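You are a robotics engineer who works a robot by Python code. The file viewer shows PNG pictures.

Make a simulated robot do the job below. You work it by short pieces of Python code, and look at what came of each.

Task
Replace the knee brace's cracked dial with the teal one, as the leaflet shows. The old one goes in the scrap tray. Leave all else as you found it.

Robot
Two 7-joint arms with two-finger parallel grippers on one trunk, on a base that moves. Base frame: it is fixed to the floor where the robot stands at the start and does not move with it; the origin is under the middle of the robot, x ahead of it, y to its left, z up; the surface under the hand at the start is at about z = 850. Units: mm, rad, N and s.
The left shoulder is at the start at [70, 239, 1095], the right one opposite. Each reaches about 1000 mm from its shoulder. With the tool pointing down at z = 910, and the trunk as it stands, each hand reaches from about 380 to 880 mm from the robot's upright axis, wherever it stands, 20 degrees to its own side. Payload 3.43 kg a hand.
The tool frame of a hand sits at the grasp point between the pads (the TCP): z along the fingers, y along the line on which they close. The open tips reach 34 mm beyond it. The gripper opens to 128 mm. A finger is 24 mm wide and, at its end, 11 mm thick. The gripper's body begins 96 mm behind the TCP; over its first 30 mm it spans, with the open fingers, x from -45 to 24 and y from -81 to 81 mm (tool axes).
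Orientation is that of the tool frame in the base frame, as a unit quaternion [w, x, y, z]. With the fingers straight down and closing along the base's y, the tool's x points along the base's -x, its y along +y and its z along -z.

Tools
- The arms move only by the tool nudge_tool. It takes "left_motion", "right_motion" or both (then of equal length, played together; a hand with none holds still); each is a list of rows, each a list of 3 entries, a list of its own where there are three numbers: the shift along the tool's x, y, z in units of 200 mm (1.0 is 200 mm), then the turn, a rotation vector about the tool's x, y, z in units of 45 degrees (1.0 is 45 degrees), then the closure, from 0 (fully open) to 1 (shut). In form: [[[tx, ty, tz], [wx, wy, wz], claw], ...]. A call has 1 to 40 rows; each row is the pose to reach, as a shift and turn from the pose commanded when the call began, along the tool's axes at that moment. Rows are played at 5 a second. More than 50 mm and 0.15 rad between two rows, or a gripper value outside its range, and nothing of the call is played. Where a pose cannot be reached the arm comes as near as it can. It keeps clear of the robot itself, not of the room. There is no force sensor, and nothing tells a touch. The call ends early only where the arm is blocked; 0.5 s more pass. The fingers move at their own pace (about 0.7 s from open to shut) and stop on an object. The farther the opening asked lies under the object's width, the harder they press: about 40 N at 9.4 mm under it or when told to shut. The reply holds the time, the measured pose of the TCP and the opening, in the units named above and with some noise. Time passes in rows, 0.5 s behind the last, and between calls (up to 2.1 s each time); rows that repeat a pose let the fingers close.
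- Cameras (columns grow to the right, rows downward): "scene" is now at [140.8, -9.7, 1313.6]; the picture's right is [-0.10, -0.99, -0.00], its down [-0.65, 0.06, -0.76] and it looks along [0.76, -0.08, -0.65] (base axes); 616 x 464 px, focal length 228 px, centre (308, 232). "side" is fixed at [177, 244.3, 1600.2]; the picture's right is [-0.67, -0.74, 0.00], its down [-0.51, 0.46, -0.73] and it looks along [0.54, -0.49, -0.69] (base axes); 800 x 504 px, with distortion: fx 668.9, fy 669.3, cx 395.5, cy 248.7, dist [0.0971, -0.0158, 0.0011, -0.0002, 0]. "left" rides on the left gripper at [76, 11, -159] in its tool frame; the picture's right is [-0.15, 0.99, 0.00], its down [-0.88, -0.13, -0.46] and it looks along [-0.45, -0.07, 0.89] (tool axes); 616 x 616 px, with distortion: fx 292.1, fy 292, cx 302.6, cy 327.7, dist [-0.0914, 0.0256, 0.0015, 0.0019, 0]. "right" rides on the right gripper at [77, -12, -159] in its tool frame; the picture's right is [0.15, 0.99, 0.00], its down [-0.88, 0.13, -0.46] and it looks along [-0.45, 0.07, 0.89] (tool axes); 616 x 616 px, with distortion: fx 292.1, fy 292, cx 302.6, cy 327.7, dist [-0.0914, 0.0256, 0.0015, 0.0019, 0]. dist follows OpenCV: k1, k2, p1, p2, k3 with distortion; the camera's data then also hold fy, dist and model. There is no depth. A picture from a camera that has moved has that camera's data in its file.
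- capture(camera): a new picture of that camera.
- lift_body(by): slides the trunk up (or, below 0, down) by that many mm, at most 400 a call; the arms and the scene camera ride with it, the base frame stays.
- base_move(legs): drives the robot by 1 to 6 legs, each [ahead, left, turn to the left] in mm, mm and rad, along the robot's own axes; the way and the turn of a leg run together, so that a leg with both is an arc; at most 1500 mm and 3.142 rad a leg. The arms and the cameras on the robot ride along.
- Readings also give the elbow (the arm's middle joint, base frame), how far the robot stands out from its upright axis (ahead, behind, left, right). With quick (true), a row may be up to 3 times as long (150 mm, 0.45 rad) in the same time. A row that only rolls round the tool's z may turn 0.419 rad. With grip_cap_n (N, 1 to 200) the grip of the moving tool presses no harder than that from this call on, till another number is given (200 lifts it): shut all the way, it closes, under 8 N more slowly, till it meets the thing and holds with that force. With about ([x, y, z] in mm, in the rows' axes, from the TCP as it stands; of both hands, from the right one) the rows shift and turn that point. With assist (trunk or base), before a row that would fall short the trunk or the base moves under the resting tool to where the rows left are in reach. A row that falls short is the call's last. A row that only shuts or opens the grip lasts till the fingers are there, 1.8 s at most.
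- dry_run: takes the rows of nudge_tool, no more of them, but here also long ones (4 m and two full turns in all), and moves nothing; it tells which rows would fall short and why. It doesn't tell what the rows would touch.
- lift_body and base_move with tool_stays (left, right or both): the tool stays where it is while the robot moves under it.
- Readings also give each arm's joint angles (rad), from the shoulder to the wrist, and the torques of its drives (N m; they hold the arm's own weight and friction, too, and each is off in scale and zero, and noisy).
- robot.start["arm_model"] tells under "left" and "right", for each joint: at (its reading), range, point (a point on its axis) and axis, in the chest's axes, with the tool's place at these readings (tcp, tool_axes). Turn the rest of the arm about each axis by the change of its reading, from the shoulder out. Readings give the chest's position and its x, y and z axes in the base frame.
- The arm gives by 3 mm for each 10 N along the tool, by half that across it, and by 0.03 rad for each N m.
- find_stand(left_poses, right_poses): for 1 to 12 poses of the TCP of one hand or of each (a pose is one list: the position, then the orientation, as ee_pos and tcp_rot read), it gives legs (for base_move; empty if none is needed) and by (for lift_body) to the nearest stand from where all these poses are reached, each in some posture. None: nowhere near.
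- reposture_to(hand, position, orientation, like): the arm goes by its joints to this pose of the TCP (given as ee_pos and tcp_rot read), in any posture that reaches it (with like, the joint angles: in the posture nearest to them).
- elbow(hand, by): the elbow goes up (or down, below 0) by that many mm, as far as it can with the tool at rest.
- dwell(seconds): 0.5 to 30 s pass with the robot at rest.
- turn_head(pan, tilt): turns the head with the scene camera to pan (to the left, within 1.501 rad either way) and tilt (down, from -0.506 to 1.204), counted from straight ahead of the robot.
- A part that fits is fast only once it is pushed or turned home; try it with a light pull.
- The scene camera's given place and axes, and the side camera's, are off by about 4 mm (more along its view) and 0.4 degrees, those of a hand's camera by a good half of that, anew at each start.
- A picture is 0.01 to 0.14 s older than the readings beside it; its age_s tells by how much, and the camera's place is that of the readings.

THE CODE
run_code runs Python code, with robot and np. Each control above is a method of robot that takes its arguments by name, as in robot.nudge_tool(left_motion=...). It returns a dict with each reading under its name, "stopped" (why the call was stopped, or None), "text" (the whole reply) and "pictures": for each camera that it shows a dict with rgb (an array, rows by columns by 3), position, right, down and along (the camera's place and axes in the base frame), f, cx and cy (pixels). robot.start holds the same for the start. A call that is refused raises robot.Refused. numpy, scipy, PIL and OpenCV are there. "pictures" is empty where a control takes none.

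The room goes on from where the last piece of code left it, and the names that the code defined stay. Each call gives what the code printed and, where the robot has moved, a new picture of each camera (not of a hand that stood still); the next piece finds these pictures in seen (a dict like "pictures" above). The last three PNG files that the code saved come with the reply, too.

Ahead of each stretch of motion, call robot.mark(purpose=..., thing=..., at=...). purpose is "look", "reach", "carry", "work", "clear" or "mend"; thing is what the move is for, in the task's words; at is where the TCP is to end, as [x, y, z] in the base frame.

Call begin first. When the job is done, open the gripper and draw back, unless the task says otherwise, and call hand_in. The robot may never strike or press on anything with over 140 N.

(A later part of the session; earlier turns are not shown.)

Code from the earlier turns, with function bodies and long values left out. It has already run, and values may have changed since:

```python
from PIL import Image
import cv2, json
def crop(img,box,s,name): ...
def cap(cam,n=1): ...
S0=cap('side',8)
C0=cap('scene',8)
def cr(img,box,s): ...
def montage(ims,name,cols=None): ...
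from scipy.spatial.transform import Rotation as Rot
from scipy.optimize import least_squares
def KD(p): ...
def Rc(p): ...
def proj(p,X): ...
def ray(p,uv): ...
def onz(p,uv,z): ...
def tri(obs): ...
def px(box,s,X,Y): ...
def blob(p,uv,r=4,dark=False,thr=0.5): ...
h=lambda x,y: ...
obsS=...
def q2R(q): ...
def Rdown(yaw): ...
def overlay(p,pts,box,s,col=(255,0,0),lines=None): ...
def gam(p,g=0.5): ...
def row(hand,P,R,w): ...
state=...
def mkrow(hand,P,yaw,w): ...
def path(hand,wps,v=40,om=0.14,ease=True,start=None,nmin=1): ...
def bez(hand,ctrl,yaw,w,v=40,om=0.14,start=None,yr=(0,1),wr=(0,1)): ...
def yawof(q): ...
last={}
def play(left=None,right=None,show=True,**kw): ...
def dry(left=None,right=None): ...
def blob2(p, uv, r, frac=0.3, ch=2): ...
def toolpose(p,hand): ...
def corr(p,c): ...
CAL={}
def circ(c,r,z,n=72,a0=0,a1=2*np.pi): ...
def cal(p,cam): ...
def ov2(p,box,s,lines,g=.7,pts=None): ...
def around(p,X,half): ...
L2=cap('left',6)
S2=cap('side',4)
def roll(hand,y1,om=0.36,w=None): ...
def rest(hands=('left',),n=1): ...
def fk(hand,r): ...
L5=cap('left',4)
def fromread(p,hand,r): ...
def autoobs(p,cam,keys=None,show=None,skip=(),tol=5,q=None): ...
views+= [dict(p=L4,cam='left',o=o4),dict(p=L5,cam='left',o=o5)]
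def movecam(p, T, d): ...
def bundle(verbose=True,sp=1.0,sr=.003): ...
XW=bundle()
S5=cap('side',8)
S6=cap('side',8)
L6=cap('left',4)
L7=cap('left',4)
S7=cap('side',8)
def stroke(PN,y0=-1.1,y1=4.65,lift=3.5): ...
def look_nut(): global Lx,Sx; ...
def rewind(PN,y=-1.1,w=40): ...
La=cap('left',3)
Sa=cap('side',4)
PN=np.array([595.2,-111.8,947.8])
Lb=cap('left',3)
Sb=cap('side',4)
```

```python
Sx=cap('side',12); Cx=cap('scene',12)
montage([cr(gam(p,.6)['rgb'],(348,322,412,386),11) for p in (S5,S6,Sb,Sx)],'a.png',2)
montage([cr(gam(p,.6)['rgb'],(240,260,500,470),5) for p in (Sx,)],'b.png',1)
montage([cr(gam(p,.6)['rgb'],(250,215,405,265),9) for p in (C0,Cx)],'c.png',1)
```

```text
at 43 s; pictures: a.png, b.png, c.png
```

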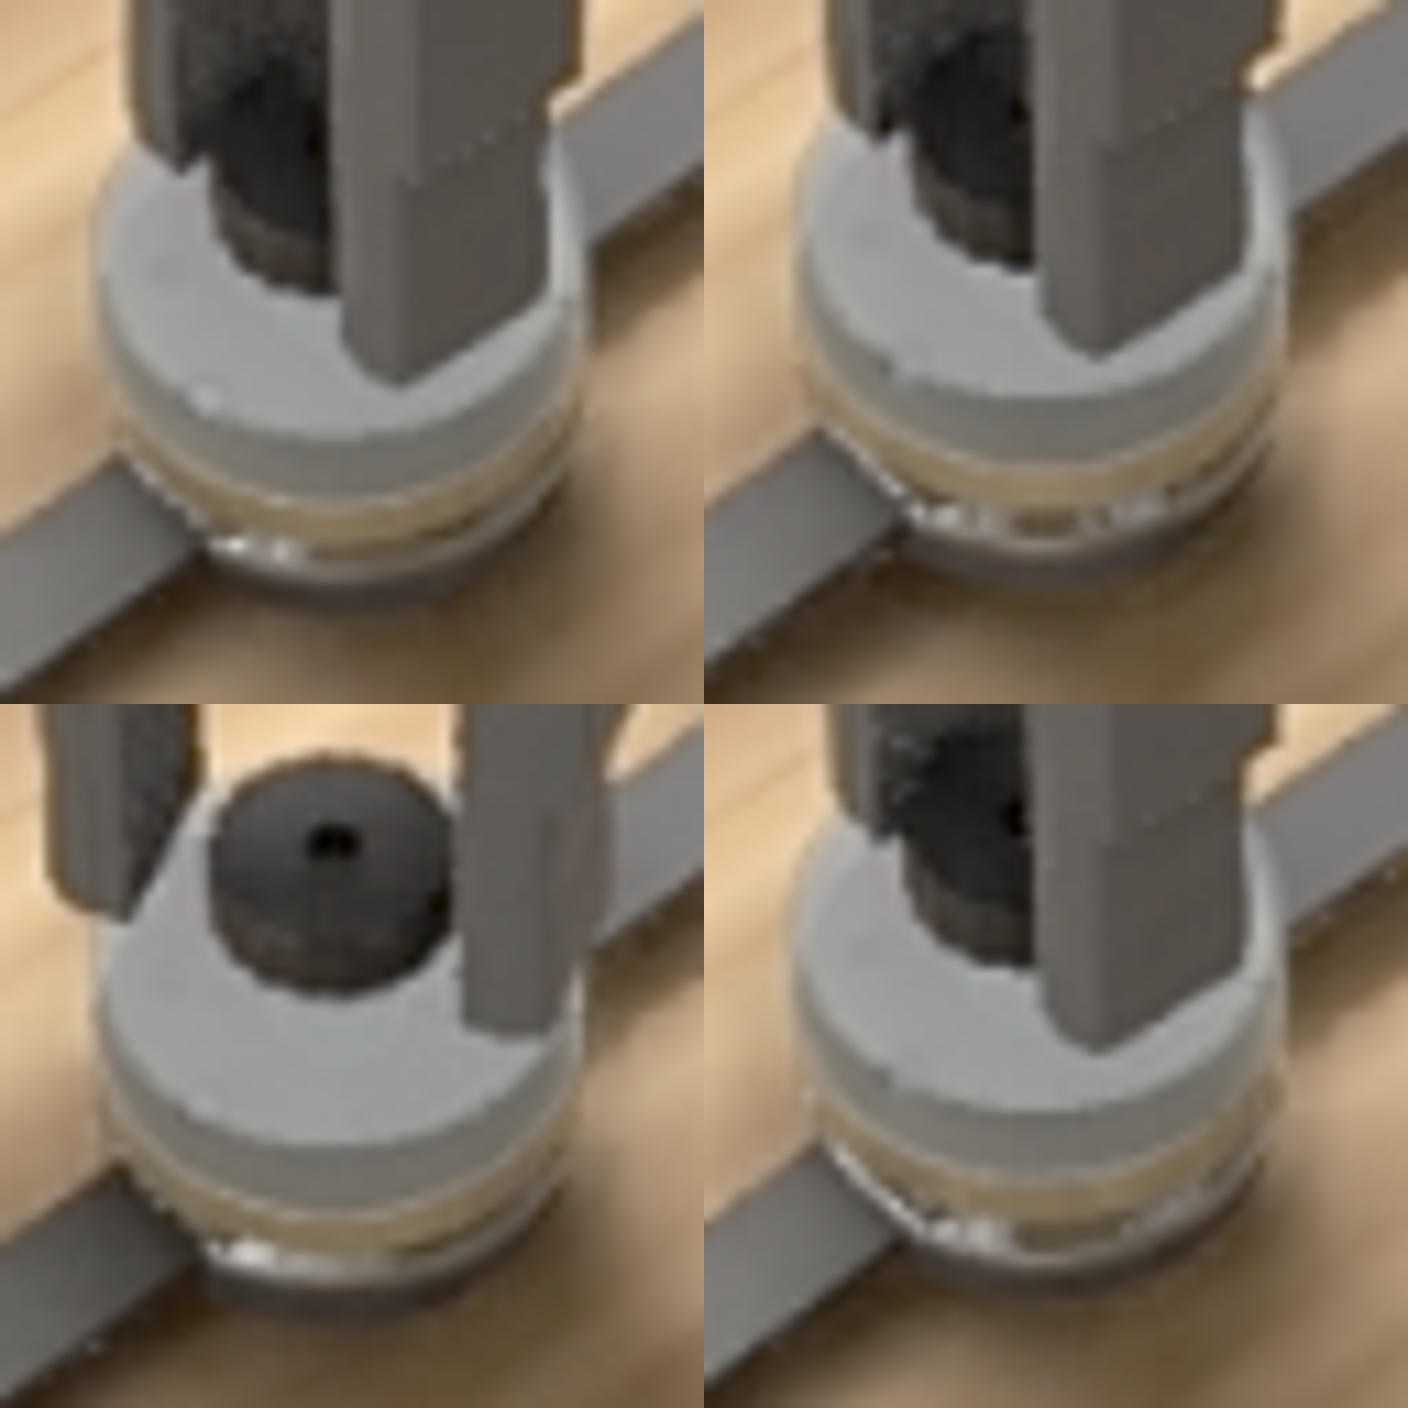

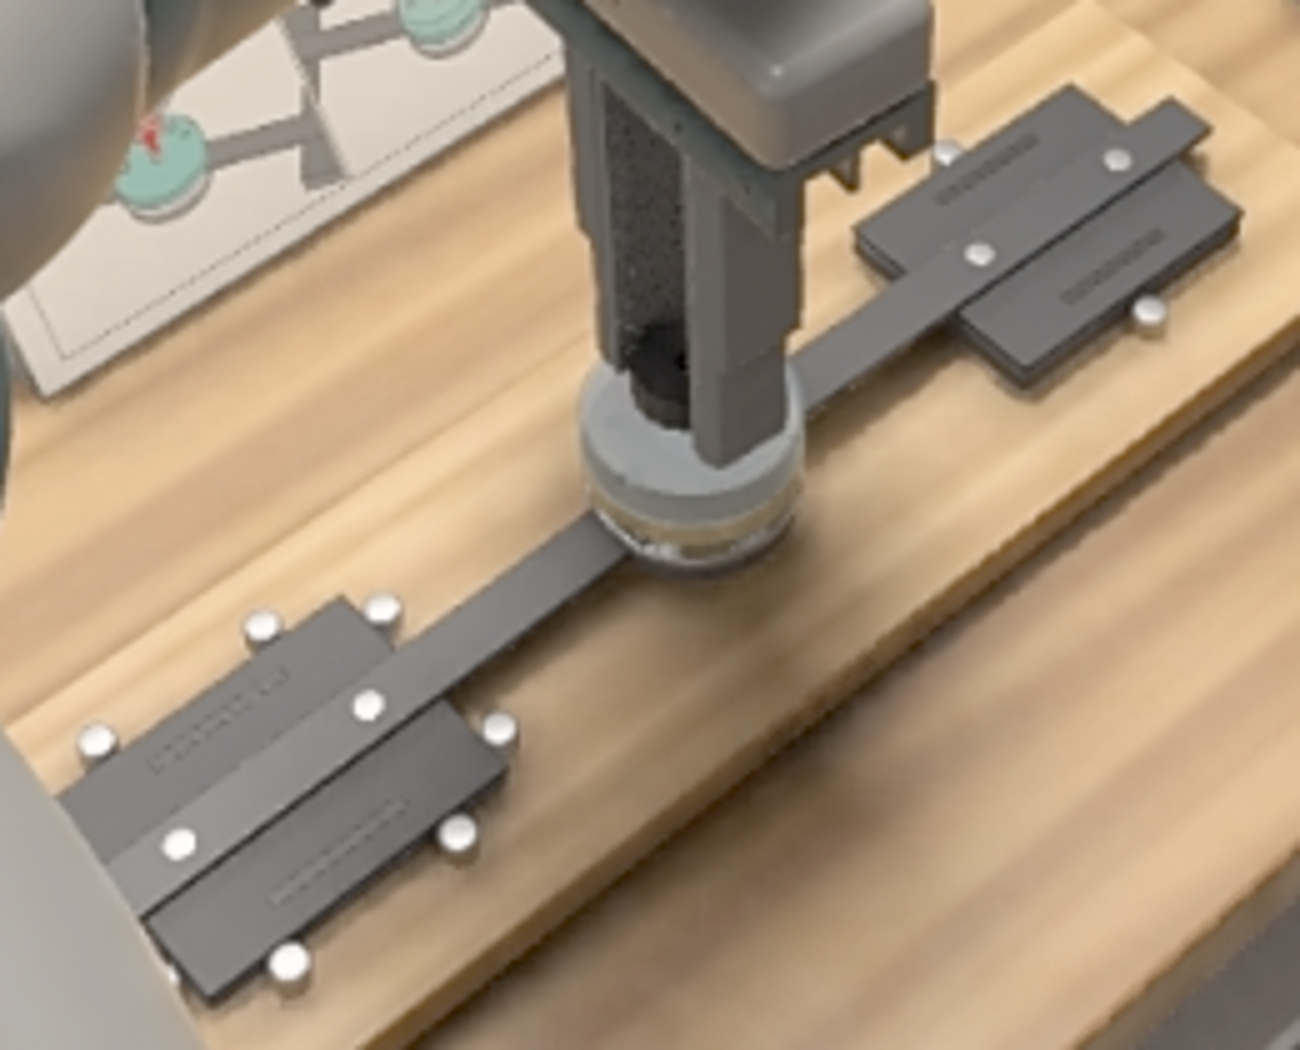

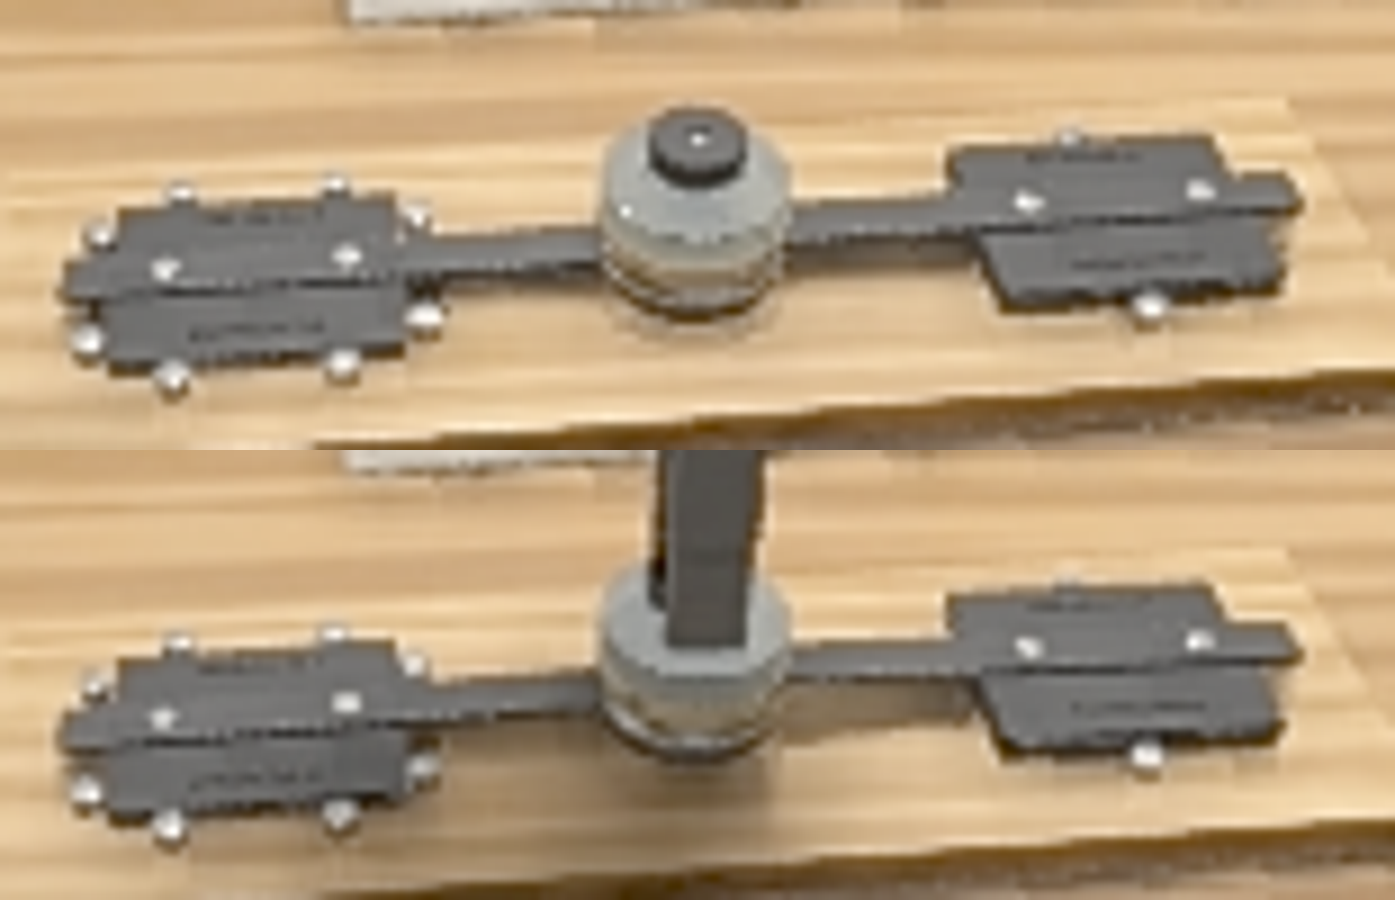

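```python
from scipy.ndimage import map_coordinates, gaussian_filter
def shift(A,B,box,mask=None):
    a=gaussian_filter(A['rgb'].astype(float),(0.6,0.6,0)); b=gaussian_filter(B['rgb'].astype(float),(0.6,0.6,0))
    yy,xx=np.mgrid[box[1]:box[3],box[0]:box[2]]
    m=np.ones(yy.shape,bool) if mask is None else mask(xx,yy)
    xx,yy=xx[m],yy[m]
    def f(x): return np.concatenate([map_coordinates(b[...,c],[yy+x[1],xx+x[0]],order=3)*x[2]+x[3]-a[yy,xx,c] for c in range(3)])
    return least_squares(f,[0,0,1,0]).x[:2]
for nm,B in (('1',S7),('2',Sa),('3',Sb)):
    n1=shift(S2,B,(365,325,386,352)); c1=shift(S2,B,(362,357,388,371)); print(nm,'nut',n1,'cover',c1,'rise mm',(c1[1]-n1[1])/0.49)
for nm,B in (('1',L7),('2',La),('3',Lb)):
    n1=shift(L2,B,(275,278,325,332),lambda x,y:(np.hypot(x-299.5,y-304)>15)&(np.hypot(x-299.5,y-304)<26)); c1=shift(L2,B,(280,252,322,272)); s1=shift(L2,B,(295,301,304,308)); print(nm,'nut',n1,'cover',c1,'stud',s1)
montage([cr(gam(p,.45)['rgb'],(285,290,315,320),11) for p in (L2,L7,La,Lb)]+[cr(gam(p,.45)['rgb'],(285,290,315,320),11) for p in (L5,L6,Lx)],'b.png',4)
```

```text
1 nut [1.57 0.36] cover [1.18 1.03] rise mm 1.3586019941357896
2 nut [ 1.15 -0.42] cover [0.78 0.46] rise mm 1.7976477927881847
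3 nut [ 1.08 -0.58] cover [0.47 0.54] rise mm 2.287102121932929
1 nut [1.04 0.25] cover [ 1.04 -0.29] stud [ 0.96 -0.29]
2 nut [0.76 0.24] cover [ 0.51 -0.44] stud [ 0.8  -0.67]
3 nut [-0.71 -1.07] cover [-0.55 -2.1 ] stud [-0.96 -2.27]
at 43 s; pictures: b.png
```

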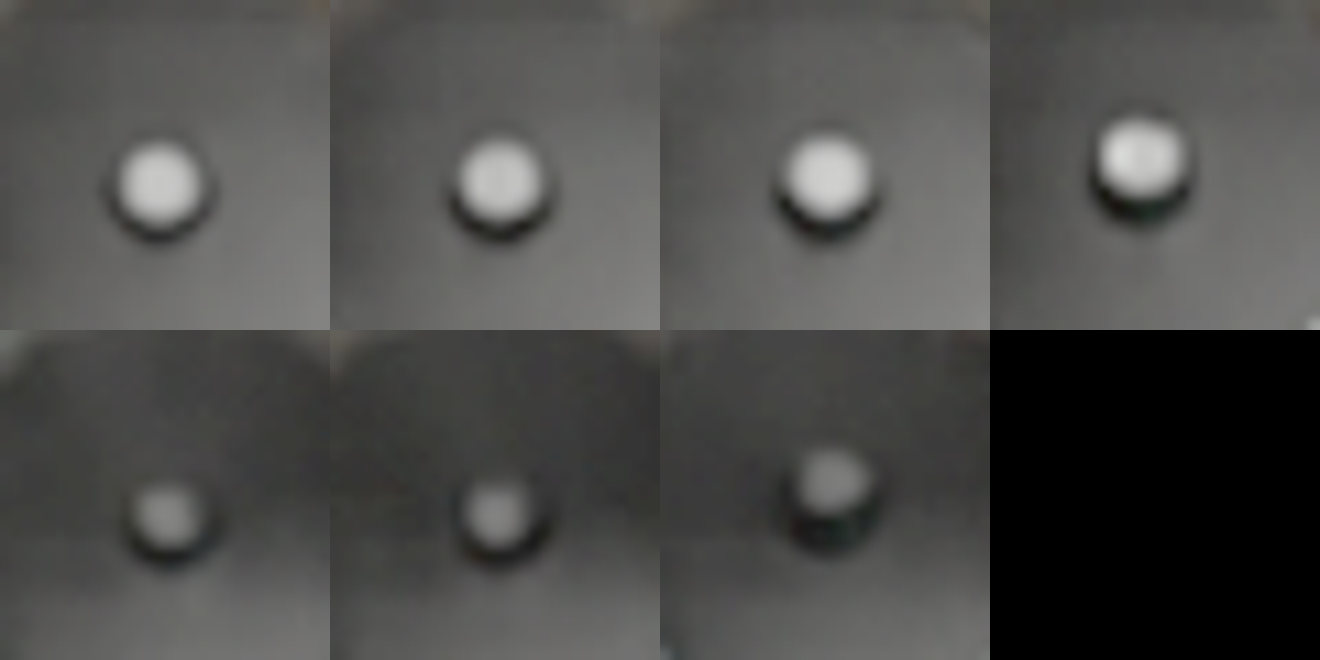

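```python
def cycle(PN,dz=.4,lift=4.5,y0=-1.1,y1=4.65,w=40):
    tr=[(PN,y1,0),(PN,y1,w),(PN,y1,w)]+path('left',[(PN,y0,w)],om=.415,start=(PN,y1,w))
    P2=PN+[0,0,dz]; tr[-1]=(PN,y0,34)
    tr+=[(P2,y0,0),(P2,y0,0)]+path('left',[(P2,y1,0)],om=.415,start=(P2,y0,0))+[(P2+[0,0,lift/2],y1,0),(P2+[0,0,lift],y1,0)]
    return play(left=tr)
def look_nut():
    global Sx,Lx
    Sx=cap('side',6); Lx=cap('left',4)
    print({k:np.round(blob2(Sx,obsS[k],4.5,.4)-blob2(S0,obsS[k],4.5,.4),1).tolist() for k in ['r1','r2','r4']},'hinge',shift(S5,Sx,(362,362,388,376)))
    montage([cr(gam(p,.6)['rgb'],(335,310,425,400),6) for p in (S5,Sx)]+[cr(gam(p,.5)['rgb'],(255,250,345,340),6) for p in (L5,Lx)],'a.png',2)
robot.mark(purpose='work',thing='nut',at=[594.5,-110,953])
r=cycle(np.array([594.6,-111.5,948.3])); look_nut()
```

```text
left t 51.2 pos [ 592.4 -108.4  951.2] err [-2.2  3.1 -2. ] roterr [0.002, 0.004, 0.0] w 29.6 
   q [2.03, -0.037, -1.981, 1.391, -1.021, 1.281, 2.756] tau [27.98, 4.76, 7.8, -3.57, -0.03, 0.14, -0.14]
{'r1': [0.3, -0.1], 'r2': [0.5, 0.2], 'r4': [0.0, -0.1]} hinge [-0.13  0.32]
at 51 s; pictures: scene, side, a.png
```

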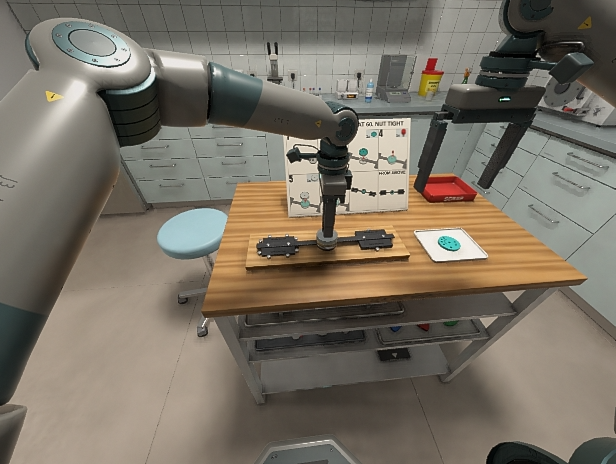

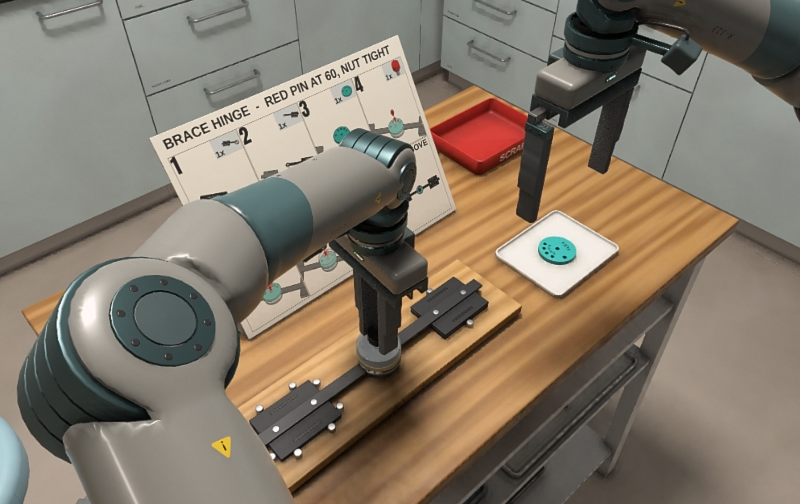

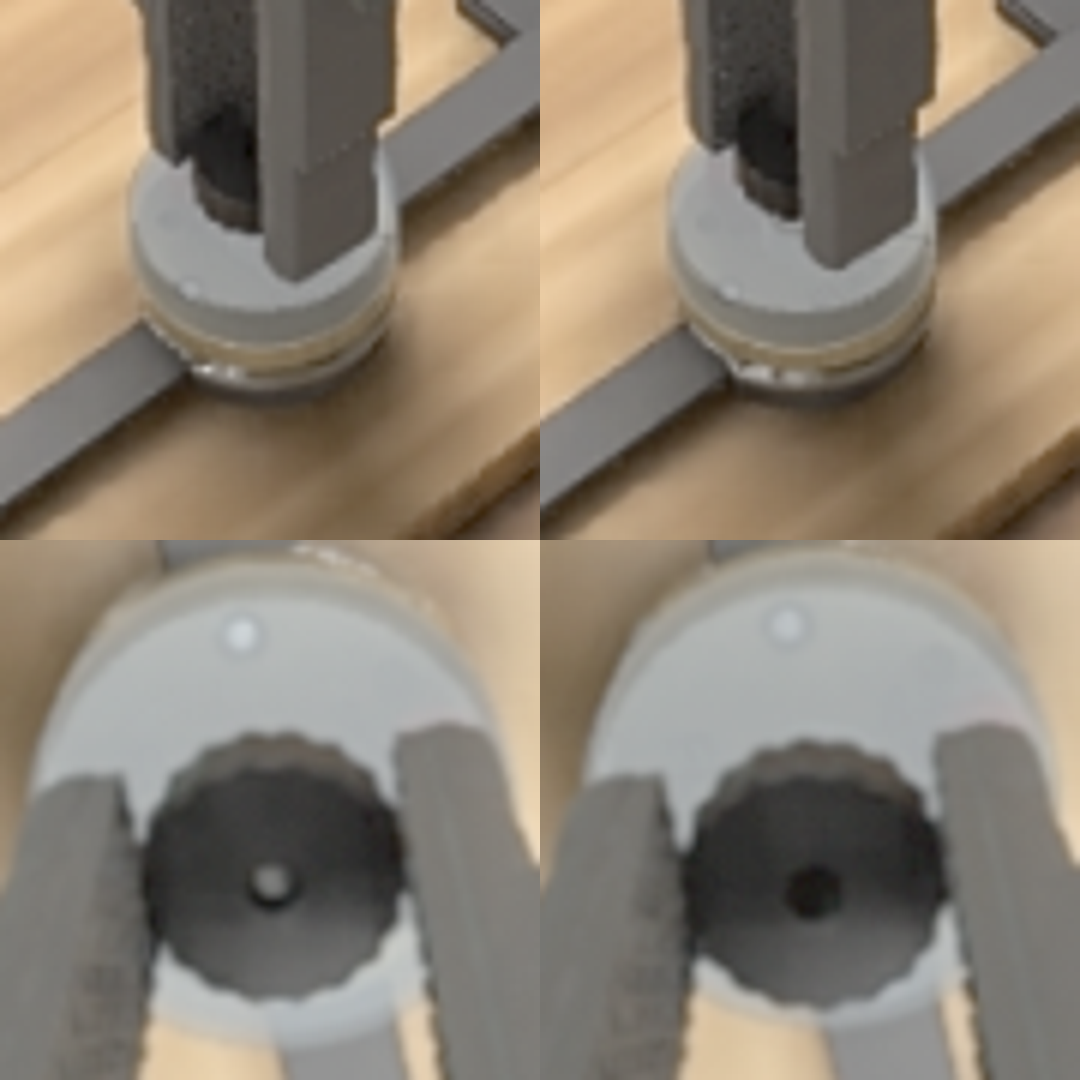

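```python
Lnut=Lx; nut_off=dict(read=last['left_ee_pos'],cmd=state['left']['P'].copy())
robot.mark(purpose='carry',thing='nut',at=[594,-110,975])
P=np.array([595.2,-111.8,953.])
r=play(left=[(P+[0,0,4],4.65,0),(P+[0,0,10],4.65,0),(P+[0,0,17],4.65,0),(P+[0,0,23],4.65,0)])
S8=cap('side',8); L8=cap('left',4); L8['rd']=dict(r); C8=cap('scene',6)
print({k:np.round(blob2(S8,obsS[k],4.5,.4)-blob2(S0,obsS[k],4.5,.4),1).tolist() for k in ['r1','r2','r4']})
montage([cr(gam(S8,.6)['rgb'],(335,300,425,390),8),cr(gam(L8,.6)['rgb'],(255,230,345,320),8),cr(gam(C8,.6)['rgb'],(302,205,352,255),14)],'a.png',2)
Sq=views[0]['q']
def sideq(p):
    q=dict(views[0]['q']); q['rgb']=p['rgb']; return q
b2=XW['b2']; b1=XW['b1']
ls=[np.array([[b2[0],b2[1],z] for z in (869.5,859.5,854.5,849.5)])]
montage([ov2(Sq,around(Sq,b2,20),16,[],pts=ls[0])],'b.png')
```

```text
left t 52.5 pos [ 593.8 -110.6  975.4] err [-1.4  1.2 -0.6] roterr [0.0, 0.003, -0.001] w 29.6 
   q [2.054, -0.033, -1.96, 1.37, -0.997, 1.318, 2.737] tau [27.76, 5.3, 7.18, -3.86, -0.06, 0.19, -0.09]
{'r1': [0.3, -0.1], 'r2': [0.5, 0.2], 'r4': [0.0, -0.1]}
at 53 s; pictures: scene, left, side, a.png, b.png
```

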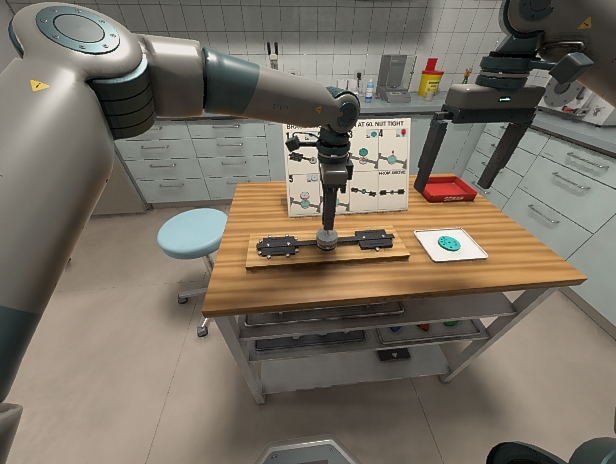

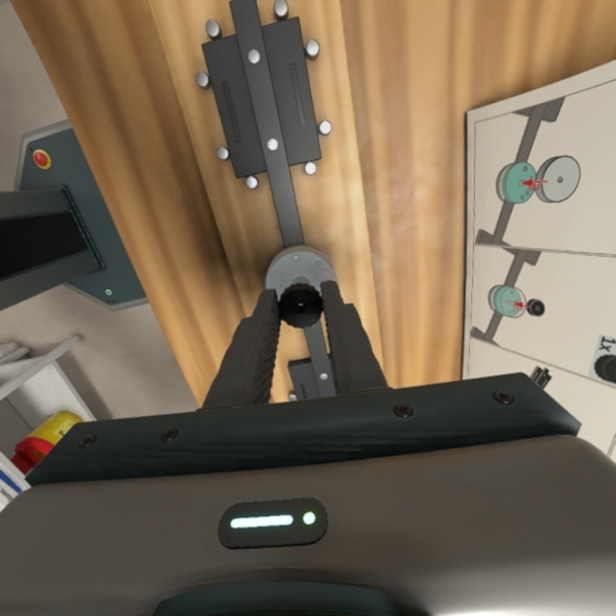

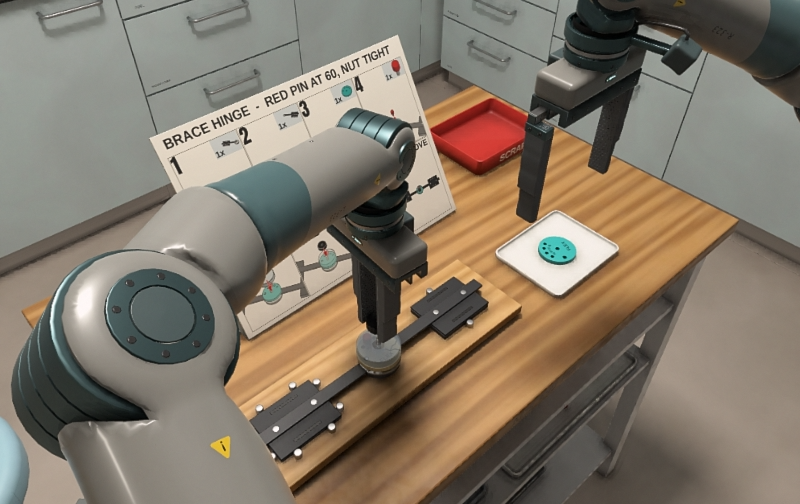

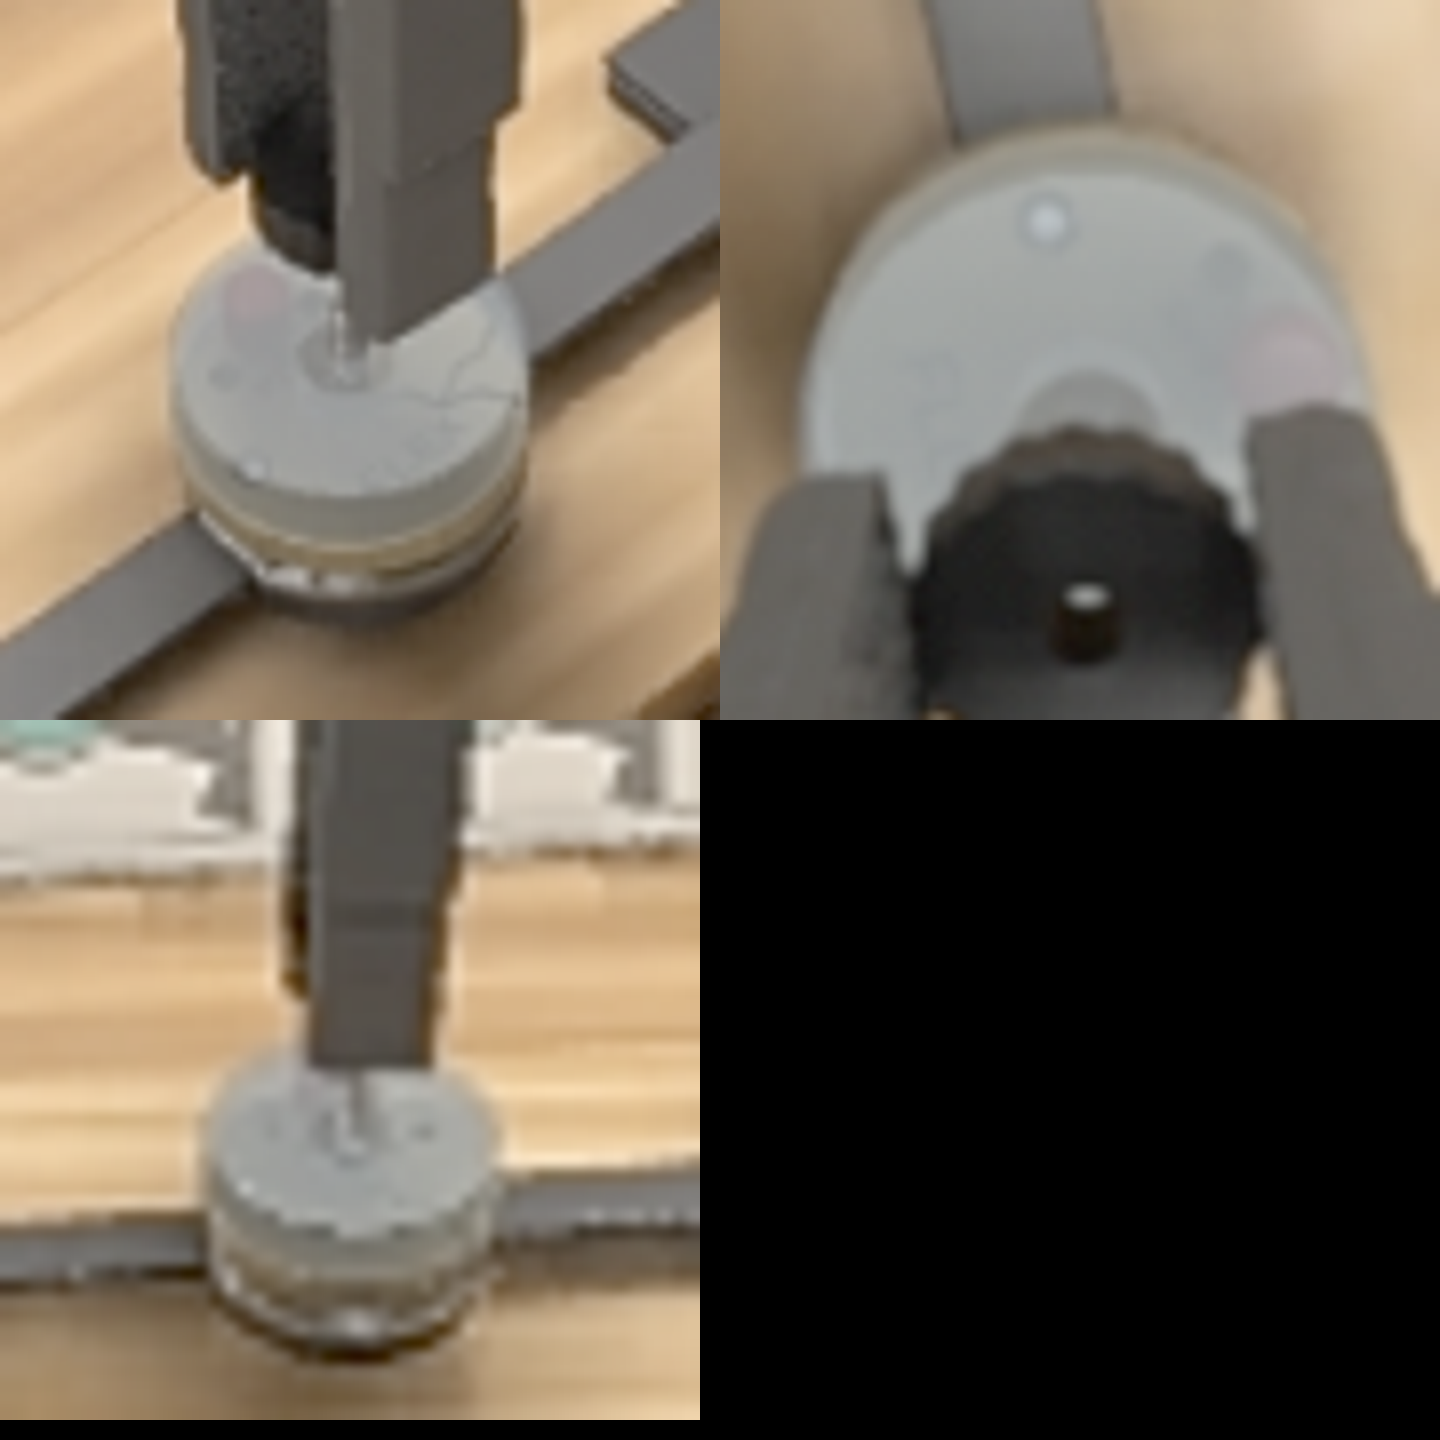

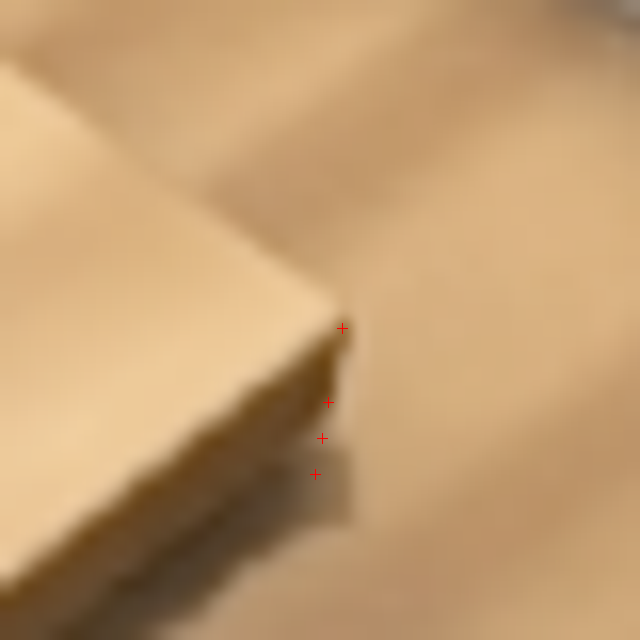

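```python
def resect(p,cam,o,rd=None,sp=1.0,sr=.003,X=None):
    X=X or XW; T,R=toolpose(p,cam); ks=[k for k in o if k in X]; U=np.array([o[k] for k in ks]); W=np.array([X[k] for k in ks])
    def f(x):
        d=x*[1,1,1,.001,.001,.001]; q=corr(movecam(p,T,d),CAL[cam]); out=[((proj(q,W)-U)/.4).ravel(),d/np.array([sp]*3+[sr]*3)]
        if rd is not None: out+=[(T+d[:3]-rd[cam+'_ee_pos'])/sp,(Rot.from_rotvec(d[3:])*R*q2R(rd[cam+'_tcp_rot']).inv()).as_rotvec()/sr]
        return np.concatenate(out)
    s=least_squares(f,np.zeros(6),loss='soft_l1'); d=s.x*[1,1,1,.001,.001,.001]; q=corr(movecam(p,T,d),CAL[cam]); q['T']=T+d[:3]; q['R']=Rot.from_rotvec(d[3:])*R
    print('resect',len(ks),'rms',np.sqrt(((proj(q,W)-U)**2).mean()).round(2),'TCP',q['T'],'cam',T,'read',None if rd is None else rd[cam+'_ee_pos'])
    return q
PEGS=['p%d'%i for i in range(1,11)]
q8=resect(L8,'left',autoobs(L8,'left',keys=PEGS),L8['rd'])
Hh=np.array([594.0,-110.6])
ls=[circ(Hh,29,906),circ(Hh,7.5,906,36),circ(Hh,7.5,912,36),circ(Hh,2.5,921,16)]
T8=q8['T']; nl=[circ(T8,14.5,T8[2]-22.5),circ(T8,14.5,T8[2]-32.5)]
s8=sideq(S8)
montage([ov2(s8,(350,305,410,365),13,ls+nl,.6),ov2(q8,(262,240,338,335),9,ls+nl,.6)],'a.png')
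```

```text
resect 8 rms 0.31 TCP [ 594.13 -109.43  976.86] cam [ 594.46 -109.58  976.69] read [593.8, -110.6, 975.4]
at 53 s; pictures: a.png
```

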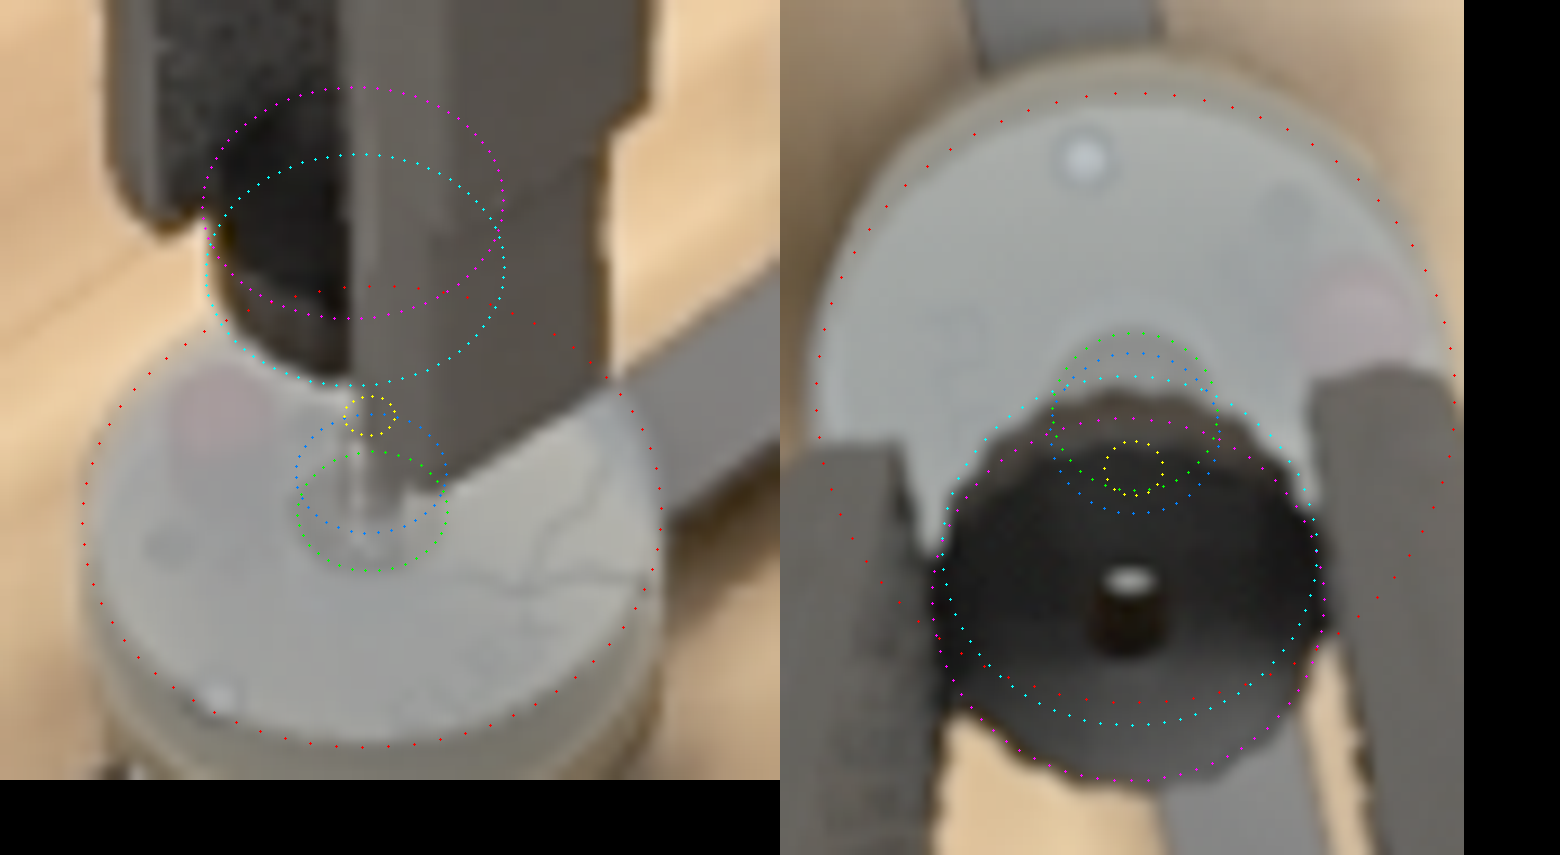

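```python
def rect(q,c,half,z,res=1.0,ch=None):
    xs=np.arange(-half[0],half[0]+1e-6,res); ys=np.arange(-half[1],half[1]+1e-6,res)
    # image rows: x from far to near; columns: y from left to right
    X,Y=np.meshgrid(c[0]-xs,c[1]-ys,indexing='ij'); uv=proj(q,np.c_[X.ravel(),Y.ravel(),np.full(X.size,z)]).astype(np.float32)
    return cv2.remap(q['rgb'],uv[:,0].reshape(X.shape),uv[:,1].reshape(X.shape),cv2.INTER_CUBIC)
def sweep(qa,qb,c,half,zs):
    out=[]
    for z in zs:
        a,b=[np.log(rect(q,c,half,z).astype(float).mean(2)+1) for q in(qa,qb)]
        a,b=[gaussian_filter(x,1.2)-gaussian_filter(x,6) for x in(a,b)]
        out.append((a*b).sum()/np.sqrt((a*a).sum()*(b*b).sum()))
    i=int(np.argmax(out)); return round(float(zs[i]),2),round(float(out[i]),2)
Q={n:views[i]['q'] for n,i in dict(S=0,L0=1,R0=2,L1=3,L2=4,L3=5,L4=6,L5=7).items()}
zs=np.arange(845,865,.25)
print('front',sweep(Q['S'],Q['L3'],(480,-200),(35,40),zs),sweep(Q['S'],Q['L1'],(480,-30),(35,40),zs),sweep(Q['S'],Q['R0'],(480,-400),(35,40),zs),sweep(Q['S'],Q['L5'],(480,-30),(35,40),zs))
print('back',sweep(Q['L0'],Q['L4'],(710,-130),(30,40),zs),sweep(Q['S'],Q['L4'],(710,-200),(30,40),zs))
zs=np.arange(860,880,.25); print('board',sweep(Q['S'],Q['L4'],(638,-170),(16,22),zs),sweep(Q['S'],Q['L3'],(555,-172),(18,22),zs))
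```

```text
front (848.0, 0.12) (851.5, 0.14) (856.5, 0.93) (849.0, 0.13)
back (857.25, 0.01) (863.25, 0.29)
board (869.0, 0.42) (869.5, 0.89)
at 53 s; pictures: none, as the robot has not moved
```

```python
ims=[Image.fromarray(rect(Q[n],(600,-150),(190,340),856,1.0)) for n in('S','L0','R0','L3','L4','L1')]
montage(ims,'a.png',2)
zs=np.arange(846,866,.25)
for c in [(480,-300),(480,-380),(470,-550),(700,-400)]: print(c,sweep(Q['S'],Q['R0'],c,(30,35),zs))
for c in [(480,-250),(480,-150),(480,-50),(480,50)]: print(c,sweep(Q['S'],Q['L0'],c,(30,35),zs),sweep(Q['L0'],Q['L3'],c,(30,35),zs),sweep(Q['L0'],Q['L5'],c,(30,35),zs))
for c in [(705,-250),(705,-180)]: print(c,sweep(Q['L3'],Q['L4'],c,(30,35),zs),sweep(Q['L0'],Q['L4'],c,(30,35),zs))
```

```text
(480, -300) (849.25, 0.84)
(480, -380) (856.25, 0.75)
(470, -550) (849.25, 1.0)
(700, -400) (855.25, 0.98)
(480, -250) (847.5, 0.93) (846.0, 0.09) (865.75, 0.08)
(480, -150) (849.75, 0.99) (848.75, 0.97) (847.0, 0.37)
(480, -50) (850.0, 0.96) (847.25, 0.88) (846.75, 0.8)
(480, 50) (862.25, 0.05) (850.0, 0.8) (848.75, 0.8)
(705, -250) (846.25, 0.03) (865.75, 0.05)
(705, -180) (849.5, 0.77) (846.25, 0.09)
at 53 s; pictures: a.png
```

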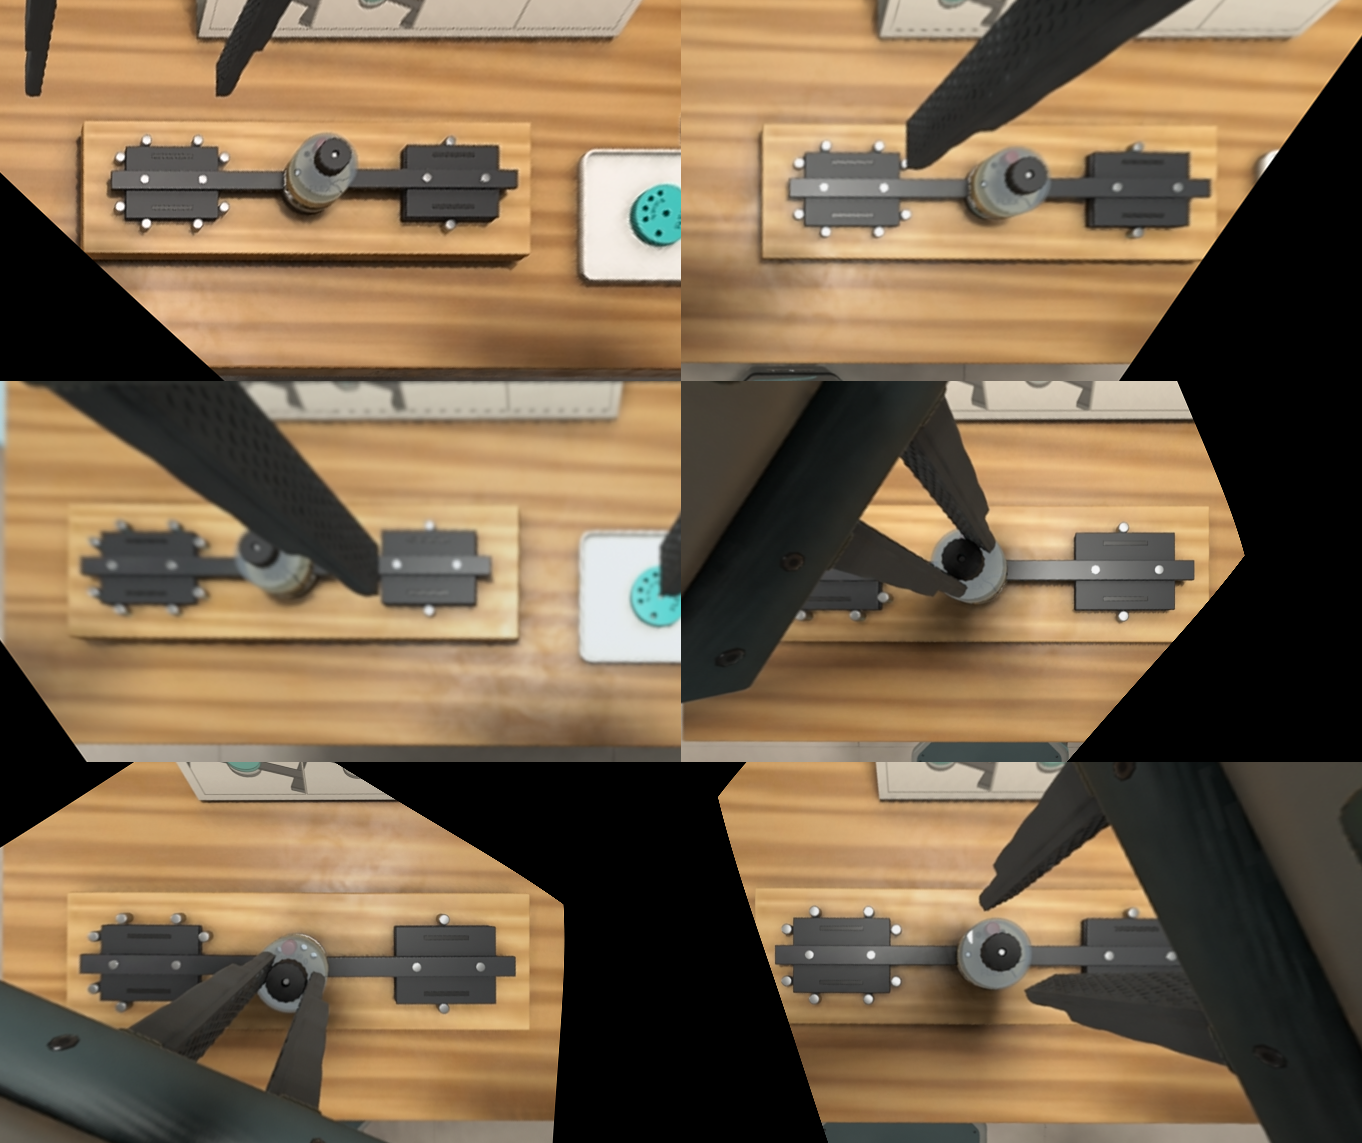

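```python
NUTP=np.array([482.,-35.,887.5]); NUTY=3.7
tr=bez('left',[[560,-88,985],[482,-35,975],[482,-35,898]],NUTY,0,v=32,yr=(0,.85))
tr+=[(NUTP+[0,0,5],NUTY,0),(NUTP+[0,0,2],NUTY,0),(NUTP,NUTY,0)]
dry(left=tr)
robot.mark(purpose='carry',thing='nut',at=NUTP.tolist())
r=play(left=tr)
L9=cap('left',4); L9['rd']=dict(r); C9=cap('scene',6); S9=cap('side',6)
montage([cr(gam(L9,.6)['rgb'],(255,260,345,350),8),cr(gam(C9,.6)['rgb'],around(C9,[482,-35,860],25),14)],'a.png',2)
```

```text
12 every row is in reach
left t 55.5 pos [481.6 -32.9 886.6] err [-0.4  2.1 -0.9] roterr [0.001, 0.004, 0.001] w 29.5 
   q [1.967, 0.173, -1.937, 1.944, -1.29, 1.175, 2.201] tau [24.41, 1.37, 8.46, -1.6, -0.16, 0.13, -0.06]
at 55 s; pictures: scene, left, side, a.png
```

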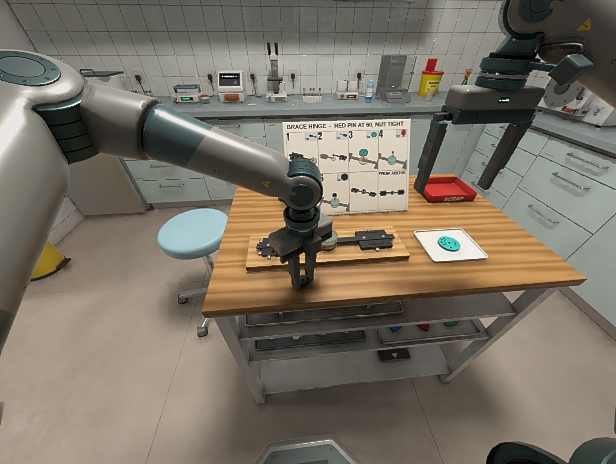

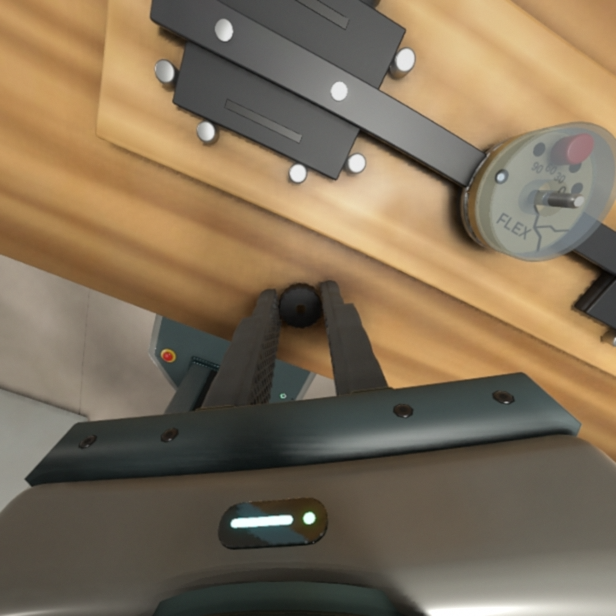

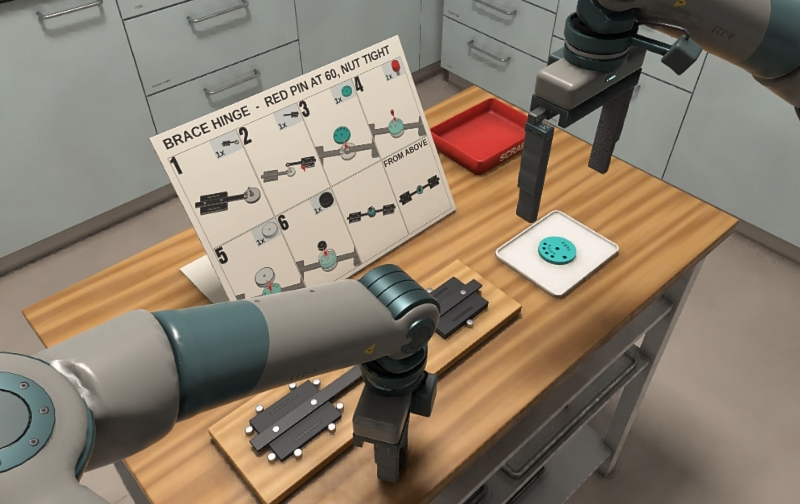

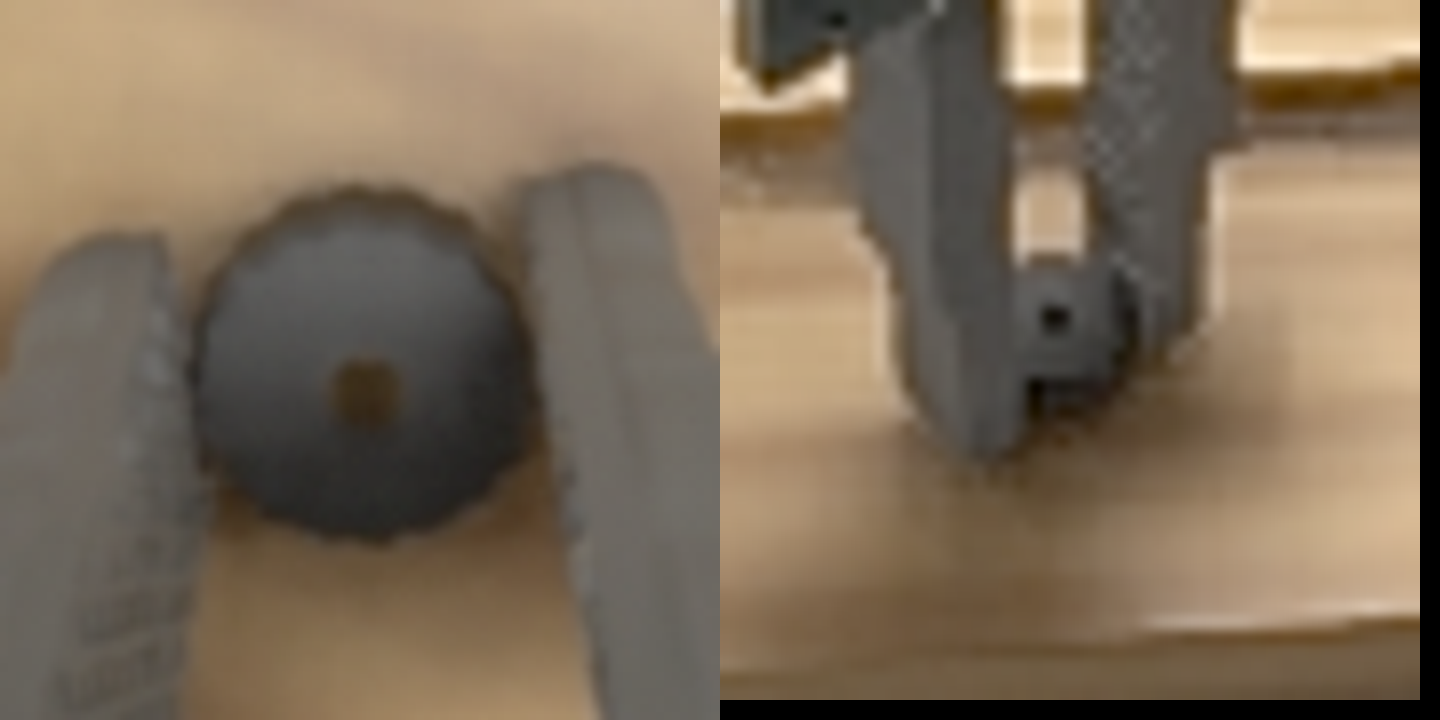

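```python
q9=resect(L9,'left',autoobs(L9,'left',keys=PEGS,show='b.png',tol=7),L9['rd'])
Hh=np.array([594.0,-110.6])
ls=[circ(Hh,29,906.5),circ(Hh,29,894),circ(Hh,30,888),circ(Hh,2.5,921,16),circ(Hh,2.5,906.5,16),circ(XW['pin'],5.5,904,24),circ(XW['pin'],5.5,894,24)]
montage([ov2(q9,(450,110,616,270),8,ls,.8)],'a.png')
montage([cr(gam(L9,.8)['rgb'],(450,110,616,270),8)],'c.png')
```

```text
resect 5 rms 0.35 TCP [481.78 -33.1  888.6 ] cam [481.81 -34.06 888.82] read [481.6, -32.9, 886.6]
at 55 s; pictures: b.png, a.png, c.png
```

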